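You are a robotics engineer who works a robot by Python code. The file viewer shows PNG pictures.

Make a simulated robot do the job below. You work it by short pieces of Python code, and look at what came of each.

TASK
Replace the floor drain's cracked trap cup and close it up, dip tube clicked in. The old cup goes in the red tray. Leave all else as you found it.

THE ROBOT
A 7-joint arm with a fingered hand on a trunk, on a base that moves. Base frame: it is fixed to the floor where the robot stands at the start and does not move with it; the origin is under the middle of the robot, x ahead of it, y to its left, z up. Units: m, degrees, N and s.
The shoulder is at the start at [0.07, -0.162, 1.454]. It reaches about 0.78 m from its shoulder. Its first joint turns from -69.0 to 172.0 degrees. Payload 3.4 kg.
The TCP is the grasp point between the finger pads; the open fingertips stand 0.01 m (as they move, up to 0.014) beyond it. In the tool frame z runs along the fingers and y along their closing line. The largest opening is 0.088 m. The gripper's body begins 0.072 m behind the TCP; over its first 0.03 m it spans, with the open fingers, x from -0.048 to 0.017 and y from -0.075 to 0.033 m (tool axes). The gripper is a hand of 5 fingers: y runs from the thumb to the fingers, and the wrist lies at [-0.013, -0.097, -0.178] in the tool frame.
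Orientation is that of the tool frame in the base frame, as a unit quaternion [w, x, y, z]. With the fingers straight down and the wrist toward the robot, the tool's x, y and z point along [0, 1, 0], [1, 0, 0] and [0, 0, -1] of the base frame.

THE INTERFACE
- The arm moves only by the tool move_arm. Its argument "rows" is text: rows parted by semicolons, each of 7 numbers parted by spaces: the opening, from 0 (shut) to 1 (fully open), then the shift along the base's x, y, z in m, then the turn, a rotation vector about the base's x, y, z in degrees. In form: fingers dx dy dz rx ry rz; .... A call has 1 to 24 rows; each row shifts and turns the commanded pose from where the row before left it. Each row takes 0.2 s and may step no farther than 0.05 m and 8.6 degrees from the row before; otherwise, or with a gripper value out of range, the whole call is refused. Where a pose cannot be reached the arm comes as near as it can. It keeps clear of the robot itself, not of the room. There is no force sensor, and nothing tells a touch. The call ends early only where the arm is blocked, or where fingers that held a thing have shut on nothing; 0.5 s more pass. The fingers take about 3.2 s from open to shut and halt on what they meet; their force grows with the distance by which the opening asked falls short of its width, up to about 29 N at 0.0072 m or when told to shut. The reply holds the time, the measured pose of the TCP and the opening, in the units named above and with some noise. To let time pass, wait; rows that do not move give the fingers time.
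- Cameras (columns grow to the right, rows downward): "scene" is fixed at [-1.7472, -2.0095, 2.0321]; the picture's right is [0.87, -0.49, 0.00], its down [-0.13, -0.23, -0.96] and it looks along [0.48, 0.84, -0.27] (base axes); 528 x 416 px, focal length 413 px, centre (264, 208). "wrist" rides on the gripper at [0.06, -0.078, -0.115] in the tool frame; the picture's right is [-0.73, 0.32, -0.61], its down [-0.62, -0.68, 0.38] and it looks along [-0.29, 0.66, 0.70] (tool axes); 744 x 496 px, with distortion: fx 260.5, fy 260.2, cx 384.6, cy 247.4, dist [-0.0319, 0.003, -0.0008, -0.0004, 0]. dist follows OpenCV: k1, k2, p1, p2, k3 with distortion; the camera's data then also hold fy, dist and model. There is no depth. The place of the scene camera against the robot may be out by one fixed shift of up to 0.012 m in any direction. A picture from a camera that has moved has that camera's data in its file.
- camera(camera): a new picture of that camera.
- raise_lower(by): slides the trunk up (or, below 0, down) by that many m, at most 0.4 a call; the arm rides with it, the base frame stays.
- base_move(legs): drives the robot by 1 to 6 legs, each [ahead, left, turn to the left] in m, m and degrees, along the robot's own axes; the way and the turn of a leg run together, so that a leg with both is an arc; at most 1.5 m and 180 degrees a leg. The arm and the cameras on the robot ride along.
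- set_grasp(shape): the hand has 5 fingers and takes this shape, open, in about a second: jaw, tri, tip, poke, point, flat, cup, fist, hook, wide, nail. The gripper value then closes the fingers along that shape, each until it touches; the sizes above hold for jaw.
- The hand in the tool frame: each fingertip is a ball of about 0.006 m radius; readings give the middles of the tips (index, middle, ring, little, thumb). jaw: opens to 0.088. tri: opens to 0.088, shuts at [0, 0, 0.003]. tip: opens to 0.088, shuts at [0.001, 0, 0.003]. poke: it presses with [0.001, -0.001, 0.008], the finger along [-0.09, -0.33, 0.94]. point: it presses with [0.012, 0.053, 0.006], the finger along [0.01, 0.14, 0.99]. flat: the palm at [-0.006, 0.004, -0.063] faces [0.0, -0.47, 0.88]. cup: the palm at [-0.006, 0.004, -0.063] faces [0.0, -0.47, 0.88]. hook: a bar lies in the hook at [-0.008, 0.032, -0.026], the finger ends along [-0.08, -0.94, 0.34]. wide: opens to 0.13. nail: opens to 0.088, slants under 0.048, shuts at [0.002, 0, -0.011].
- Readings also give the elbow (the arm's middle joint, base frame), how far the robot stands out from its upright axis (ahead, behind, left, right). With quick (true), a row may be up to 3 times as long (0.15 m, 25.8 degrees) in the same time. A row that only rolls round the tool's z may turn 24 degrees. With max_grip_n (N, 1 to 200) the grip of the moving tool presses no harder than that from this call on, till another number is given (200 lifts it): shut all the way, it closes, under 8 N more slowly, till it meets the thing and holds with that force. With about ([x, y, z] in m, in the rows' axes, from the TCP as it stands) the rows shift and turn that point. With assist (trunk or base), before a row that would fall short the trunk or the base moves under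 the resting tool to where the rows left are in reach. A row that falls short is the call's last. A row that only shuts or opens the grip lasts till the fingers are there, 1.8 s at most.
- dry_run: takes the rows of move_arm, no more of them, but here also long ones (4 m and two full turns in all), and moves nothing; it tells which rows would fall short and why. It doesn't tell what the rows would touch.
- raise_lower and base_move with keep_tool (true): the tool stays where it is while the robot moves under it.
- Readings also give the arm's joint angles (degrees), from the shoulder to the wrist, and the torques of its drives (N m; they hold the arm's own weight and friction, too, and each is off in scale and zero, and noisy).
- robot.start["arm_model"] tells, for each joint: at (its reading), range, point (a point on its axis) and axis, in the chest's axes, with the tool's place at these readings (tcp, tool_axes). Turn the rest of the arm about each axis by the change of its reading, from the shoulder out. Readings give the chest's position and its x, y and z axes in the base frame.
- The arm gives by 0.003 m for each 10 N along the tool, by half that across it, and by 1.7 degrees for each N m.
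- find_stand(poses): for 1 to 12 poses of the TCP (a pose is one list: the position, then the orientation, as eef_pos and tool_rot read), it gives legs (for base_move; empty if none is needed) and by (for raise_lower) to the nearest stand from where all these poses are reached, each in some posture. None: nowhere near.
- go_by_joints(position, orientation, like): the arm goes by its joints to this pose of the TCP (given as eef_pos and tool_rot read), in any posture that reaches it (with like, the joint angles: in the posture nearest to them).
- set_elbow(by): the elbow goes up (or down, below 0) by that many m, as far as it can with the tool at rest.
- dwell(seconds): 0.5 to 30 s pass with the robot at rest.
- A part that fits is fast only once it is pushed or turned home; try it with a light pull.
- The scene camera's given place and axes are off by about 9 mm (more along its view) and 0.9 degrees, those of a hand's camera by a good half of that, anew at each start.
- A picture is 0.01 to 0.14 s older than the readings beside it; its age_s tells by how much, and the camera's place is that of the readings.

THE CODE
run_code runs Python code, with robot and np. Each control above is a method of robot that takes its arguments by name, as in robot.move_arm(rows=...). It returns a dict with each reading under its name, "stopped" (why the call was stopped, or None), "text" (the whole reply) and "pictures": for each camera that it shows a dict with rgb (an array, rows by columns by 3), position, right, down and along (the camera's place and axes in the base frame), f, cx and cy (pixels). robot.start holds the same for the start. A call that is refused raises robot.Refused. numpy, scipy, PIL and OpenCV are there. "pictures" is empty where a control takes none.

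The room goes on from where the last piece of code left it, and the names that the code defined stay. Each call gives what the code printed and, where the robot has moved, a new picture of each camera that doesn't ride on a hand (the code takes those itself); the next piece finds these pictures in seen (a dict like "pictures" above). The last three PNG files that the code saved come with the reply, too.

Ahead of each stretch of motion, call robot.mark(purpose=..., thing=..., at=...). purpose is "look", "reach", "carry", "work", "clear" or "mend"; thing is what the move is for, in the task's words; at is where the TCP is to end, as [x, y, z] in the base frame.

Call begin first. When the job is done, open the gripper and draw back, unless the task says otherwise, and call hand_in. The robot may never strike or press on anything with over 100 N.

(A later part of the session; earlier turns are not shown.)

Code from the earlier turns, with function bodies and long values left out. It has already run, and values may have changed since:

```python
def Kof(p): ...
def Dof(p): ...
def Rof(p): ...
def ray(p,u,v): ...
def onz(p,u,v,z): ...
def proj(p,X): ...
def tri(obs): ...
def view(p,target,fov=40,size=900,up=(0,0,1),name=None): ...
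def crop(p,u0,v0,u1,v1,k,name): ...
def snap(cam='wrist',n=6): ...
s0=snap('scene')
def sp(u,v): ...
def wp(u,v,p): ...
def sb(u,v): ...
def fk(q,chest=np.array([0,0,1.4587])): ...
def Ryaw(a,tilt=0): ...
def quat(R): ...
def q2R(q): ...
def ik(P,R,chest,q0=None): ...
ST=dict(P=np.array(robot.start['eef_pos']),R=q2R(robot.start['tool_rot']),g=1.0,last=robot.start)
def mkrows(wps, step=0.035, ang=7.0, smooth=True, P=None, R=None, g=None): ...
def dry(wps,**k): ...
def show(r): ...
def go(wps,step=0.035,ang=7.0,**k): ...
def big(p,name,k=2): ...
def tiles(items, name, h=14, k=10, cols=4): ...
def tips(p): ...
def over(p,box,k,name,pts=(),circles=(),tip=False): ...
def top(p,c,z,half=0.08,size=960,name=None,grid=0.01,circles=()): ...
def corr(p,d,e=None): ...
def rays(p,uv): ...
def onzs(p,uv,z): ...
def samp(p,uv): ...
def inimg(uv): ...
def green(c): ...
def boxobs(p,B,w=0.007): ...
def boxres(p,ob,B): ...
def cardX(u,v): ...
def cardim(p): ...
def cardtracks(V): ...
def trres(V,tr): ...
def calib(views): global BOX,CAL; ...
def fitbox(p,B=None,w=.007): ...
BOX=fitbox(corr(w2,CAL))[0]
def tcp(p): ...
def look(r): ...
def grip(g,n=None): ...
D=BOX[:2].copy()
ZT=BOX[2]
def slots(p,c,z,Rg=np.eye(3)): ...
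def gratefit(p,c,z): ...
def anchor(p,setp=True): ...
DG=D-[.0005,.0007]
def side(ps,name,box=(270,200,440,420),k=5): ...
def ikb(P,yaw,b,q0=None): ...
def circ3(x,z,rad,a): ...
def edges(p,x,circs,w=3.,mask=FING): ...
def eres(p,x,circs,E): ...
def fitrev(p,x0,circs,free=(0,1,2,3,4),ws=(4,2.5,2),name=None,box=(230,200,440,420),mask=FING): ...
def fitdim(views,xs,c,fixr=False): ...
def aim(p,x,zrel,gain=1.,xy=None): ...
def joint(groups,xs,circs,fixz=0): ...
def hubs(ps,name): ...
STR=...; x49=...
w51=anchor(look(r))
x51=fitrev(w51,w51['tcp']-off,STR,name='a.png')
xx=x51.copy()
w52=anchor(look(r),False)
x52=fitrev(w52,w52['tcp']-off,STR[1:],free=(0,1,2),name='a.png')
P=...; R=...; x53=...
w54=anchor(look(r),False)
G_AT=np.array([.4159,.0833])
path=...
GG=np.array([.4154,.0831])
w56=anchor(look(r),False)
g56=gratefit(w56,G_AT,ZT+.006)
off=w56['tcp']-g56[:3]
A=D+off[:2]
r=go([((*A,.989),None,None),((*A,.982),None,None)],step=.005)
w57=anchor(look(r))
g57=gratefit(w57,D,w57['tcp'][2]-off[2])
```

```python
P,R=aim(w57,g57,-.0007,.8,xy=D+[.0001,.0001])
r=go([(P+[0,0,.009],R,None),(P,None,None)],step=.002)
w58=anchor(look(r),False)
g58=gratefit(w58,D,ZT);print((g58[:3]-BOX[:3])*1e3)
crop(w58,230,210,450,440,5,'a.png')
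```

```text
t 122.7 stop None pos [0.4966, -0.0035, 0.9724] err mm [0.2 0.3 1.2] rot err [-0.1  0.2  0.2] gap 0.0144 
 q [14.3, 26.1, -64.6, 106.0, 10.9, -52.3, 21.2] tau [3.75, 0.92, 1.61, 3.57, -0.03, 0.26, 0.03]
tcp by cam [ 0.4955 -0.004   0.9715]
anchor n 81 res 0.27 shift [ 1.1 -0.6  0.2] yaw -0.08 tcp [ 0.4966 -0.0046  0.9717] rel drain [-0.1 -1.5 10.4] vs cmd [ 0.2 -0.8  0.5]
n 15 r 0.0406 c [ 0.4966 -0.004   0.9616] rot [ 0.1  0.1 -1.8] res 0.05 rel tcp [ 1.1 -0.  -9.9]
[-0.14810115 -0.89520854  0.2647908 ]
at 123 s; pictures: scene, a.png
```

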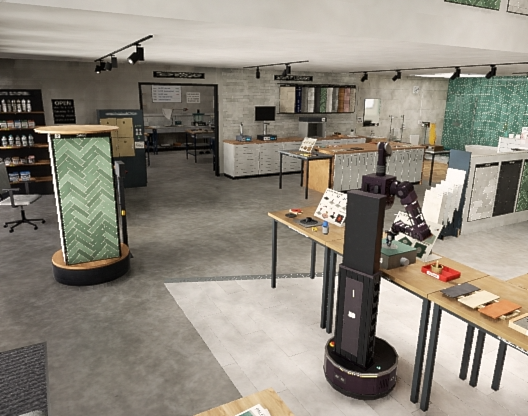

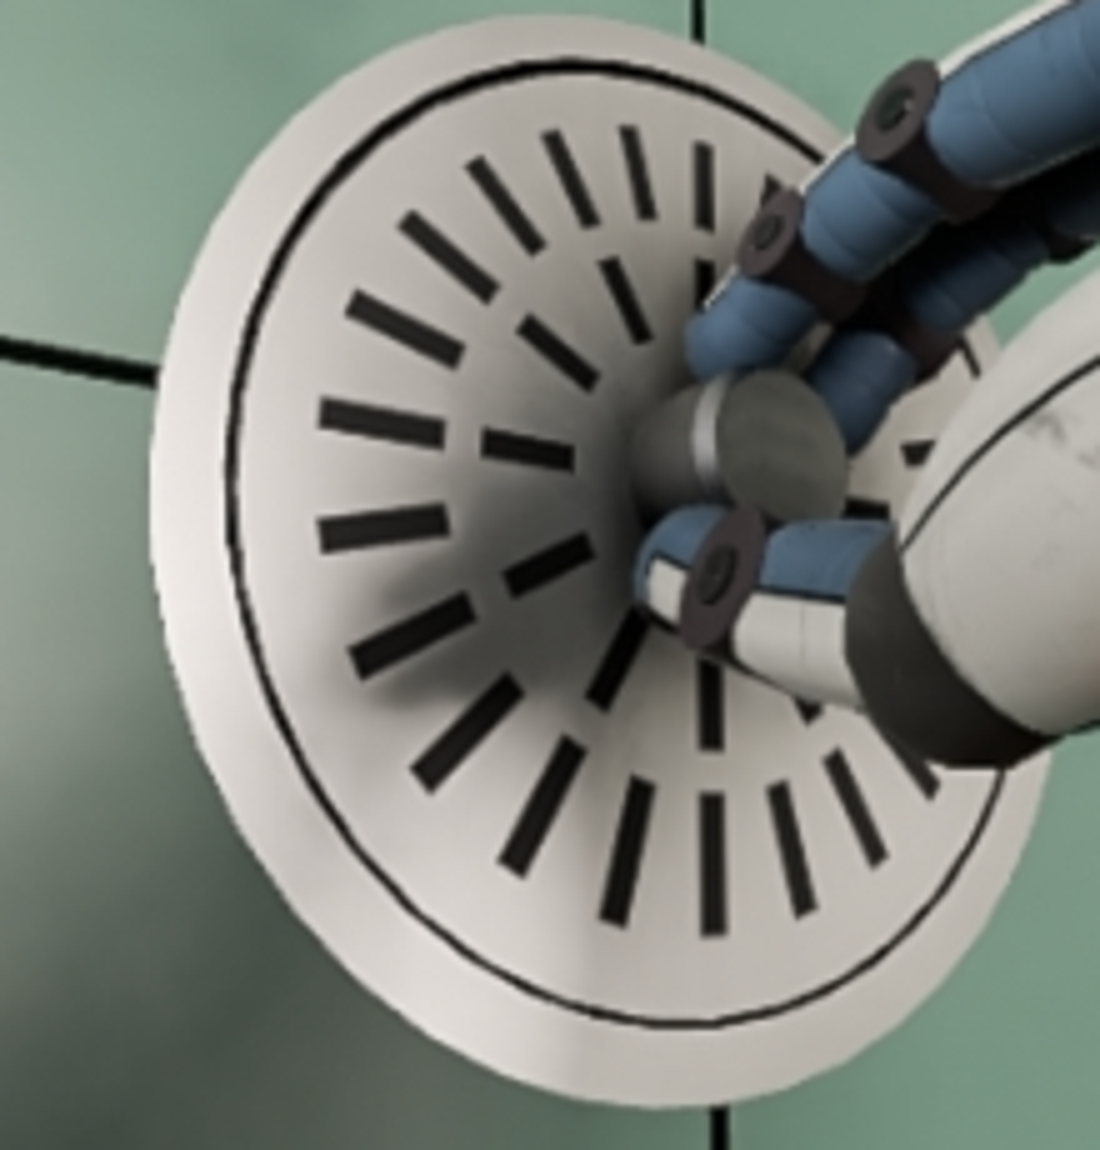

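```python
END=[.485,-.06,1.075]
robot.mark(purpose='clear',thing='drain grate',at=END)
r=grip(.42)
path=[((*ST['P'][:2],1.0),None,.55),(END,Ryaw(58),1.0)]
if 'every row' in dry(path,step=.015):
    r=go(path,step=.015)
    w59=anchor(look(r),False)
    g59=gratefit(w59,D,ZT);print((g59[:3]-BOX[:3])*1e3)
    big(w59,'a.png')
    side([s0,snap('scene',4)],'b.png',(340,190,528,330),4)
```

```text
t 124.3 stop None pos [0.496, -0.0039, 0.97] err mm [-0.4 -0.1 -1.2] rot err [-0.   0.3  0.1] gap 0.0392 
 q [14.2, 26.1, -64.7, 105.8, 10.9, -52.1, 21.2] tau [5.06, 0.88, 2.24, 4.24, -0.22, 0.36, 0.02]
 tips [[0.0069, 0.0233, 0.0032], [-0.0073, 0.0255, 0.0026], [0.0001, -0.0282, 0.0022]]
9 every row is in reach
t 126.6 stop None pos [0.4833, -0.0587, 1.0736] err mm [-1.7  1.3 -1.4] rot err [-0.2  0.3  0.1] gap 0.0829 
 q [14.3, 36.6, -59.3, 133.3, 14.8, -72.7, 28.1] tau [5.26, 1.76, 2.27, 3.99, -0.17, 0.36, 0.0]
tcp by cam [ 0.4849 -0.0596  1.0728]
anchor n 120 res 0.18 shift [ 0.3 -0.2  1. ] yaw -0.03 tcp [ 0.4852 -0.0597  1.0738] rel drain [-11.5 -56.7 112.5] vs cmd [ 0.2  0.3 -1.2]
n 24 r 0.0405 c [ 0.4968 -0.0037  0.9612] rot [ 0.2  0.  -1.6] res 0.04 rel tcp [  11.9   55.9 -111.6]
[ 0.068475   -0.58077553 -0.14253814]
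at 127 s; pictures: scene, a.png, b.png
```

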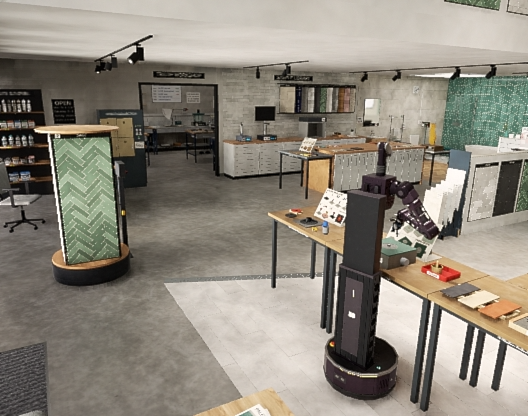

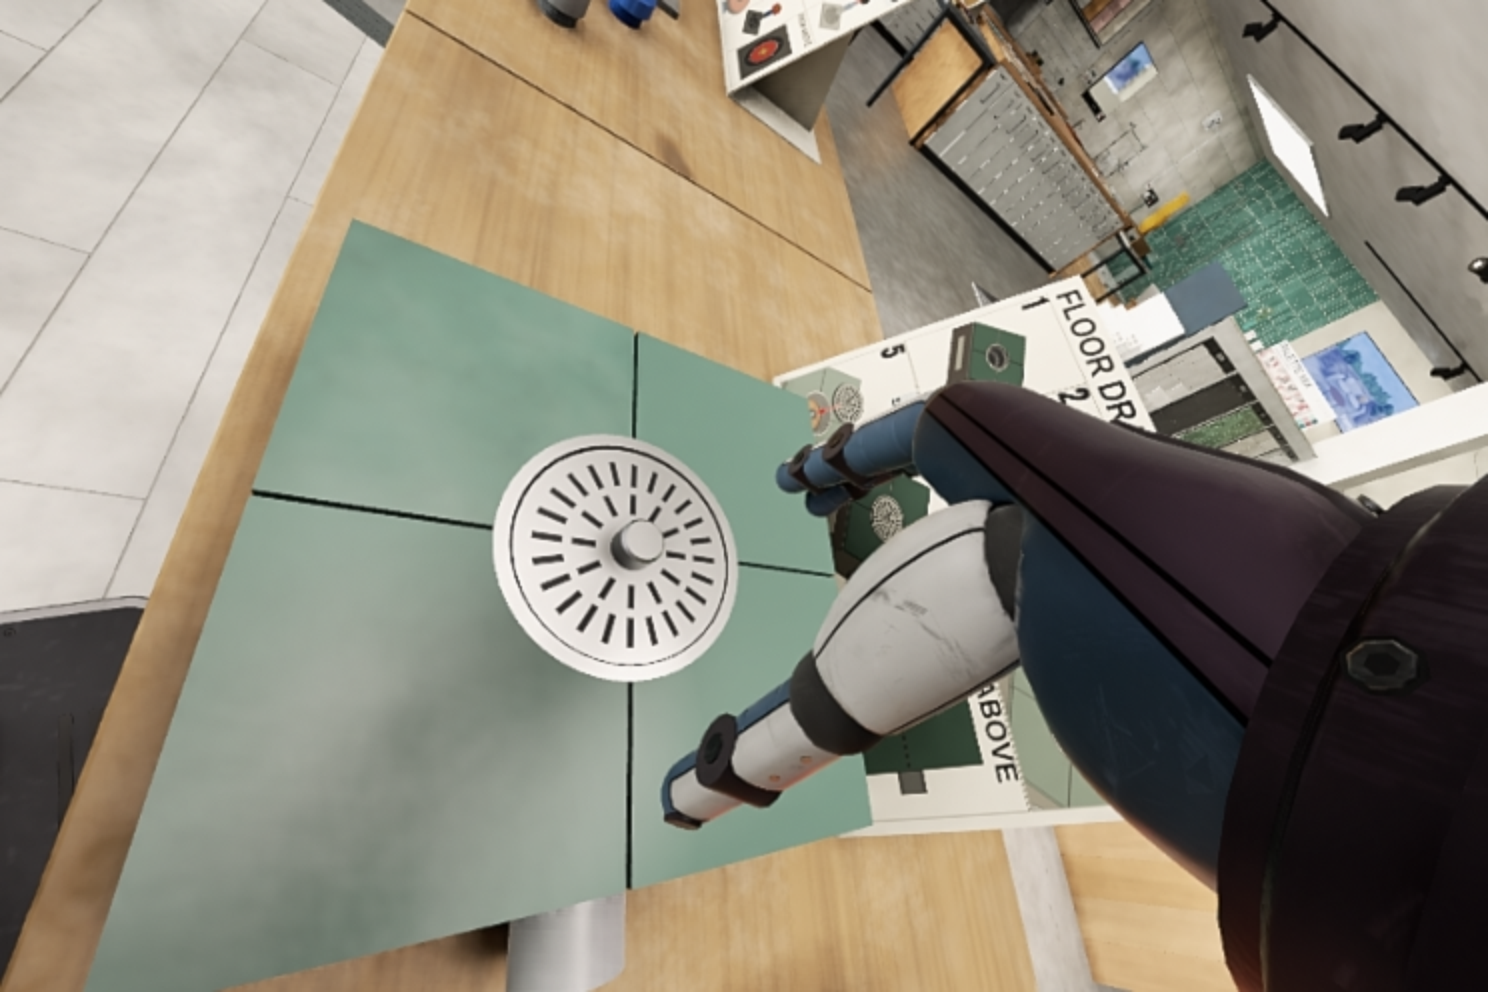

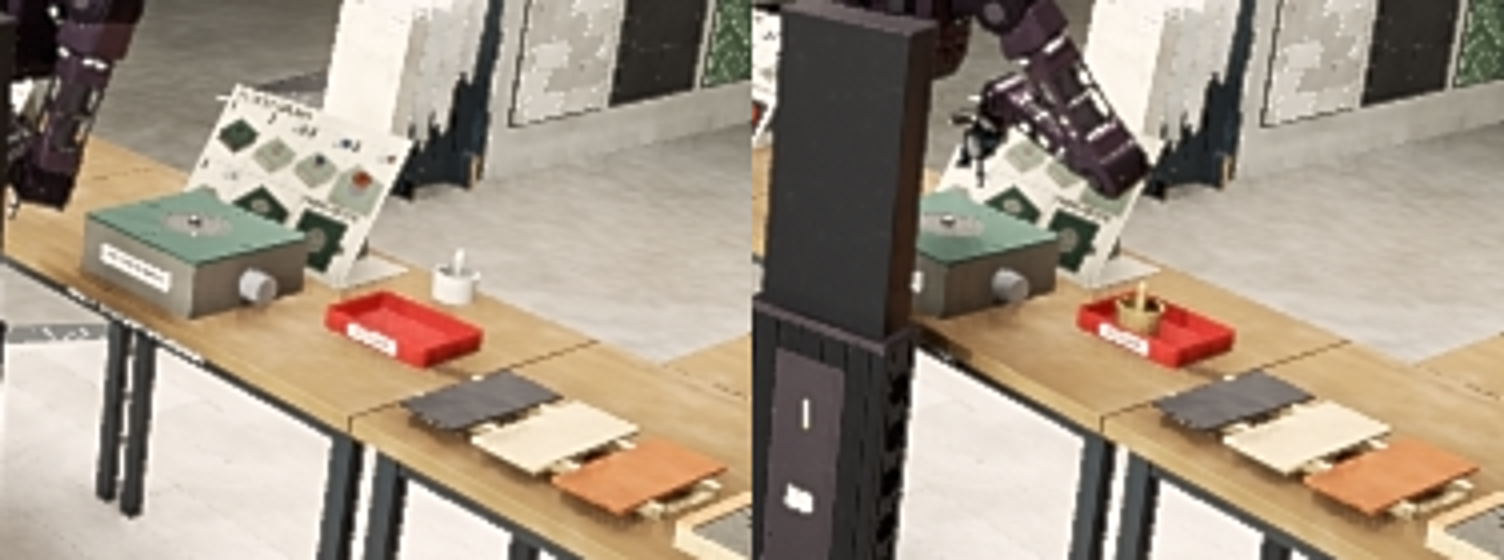

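Request:
hand_in()

```text
Handed in.
```

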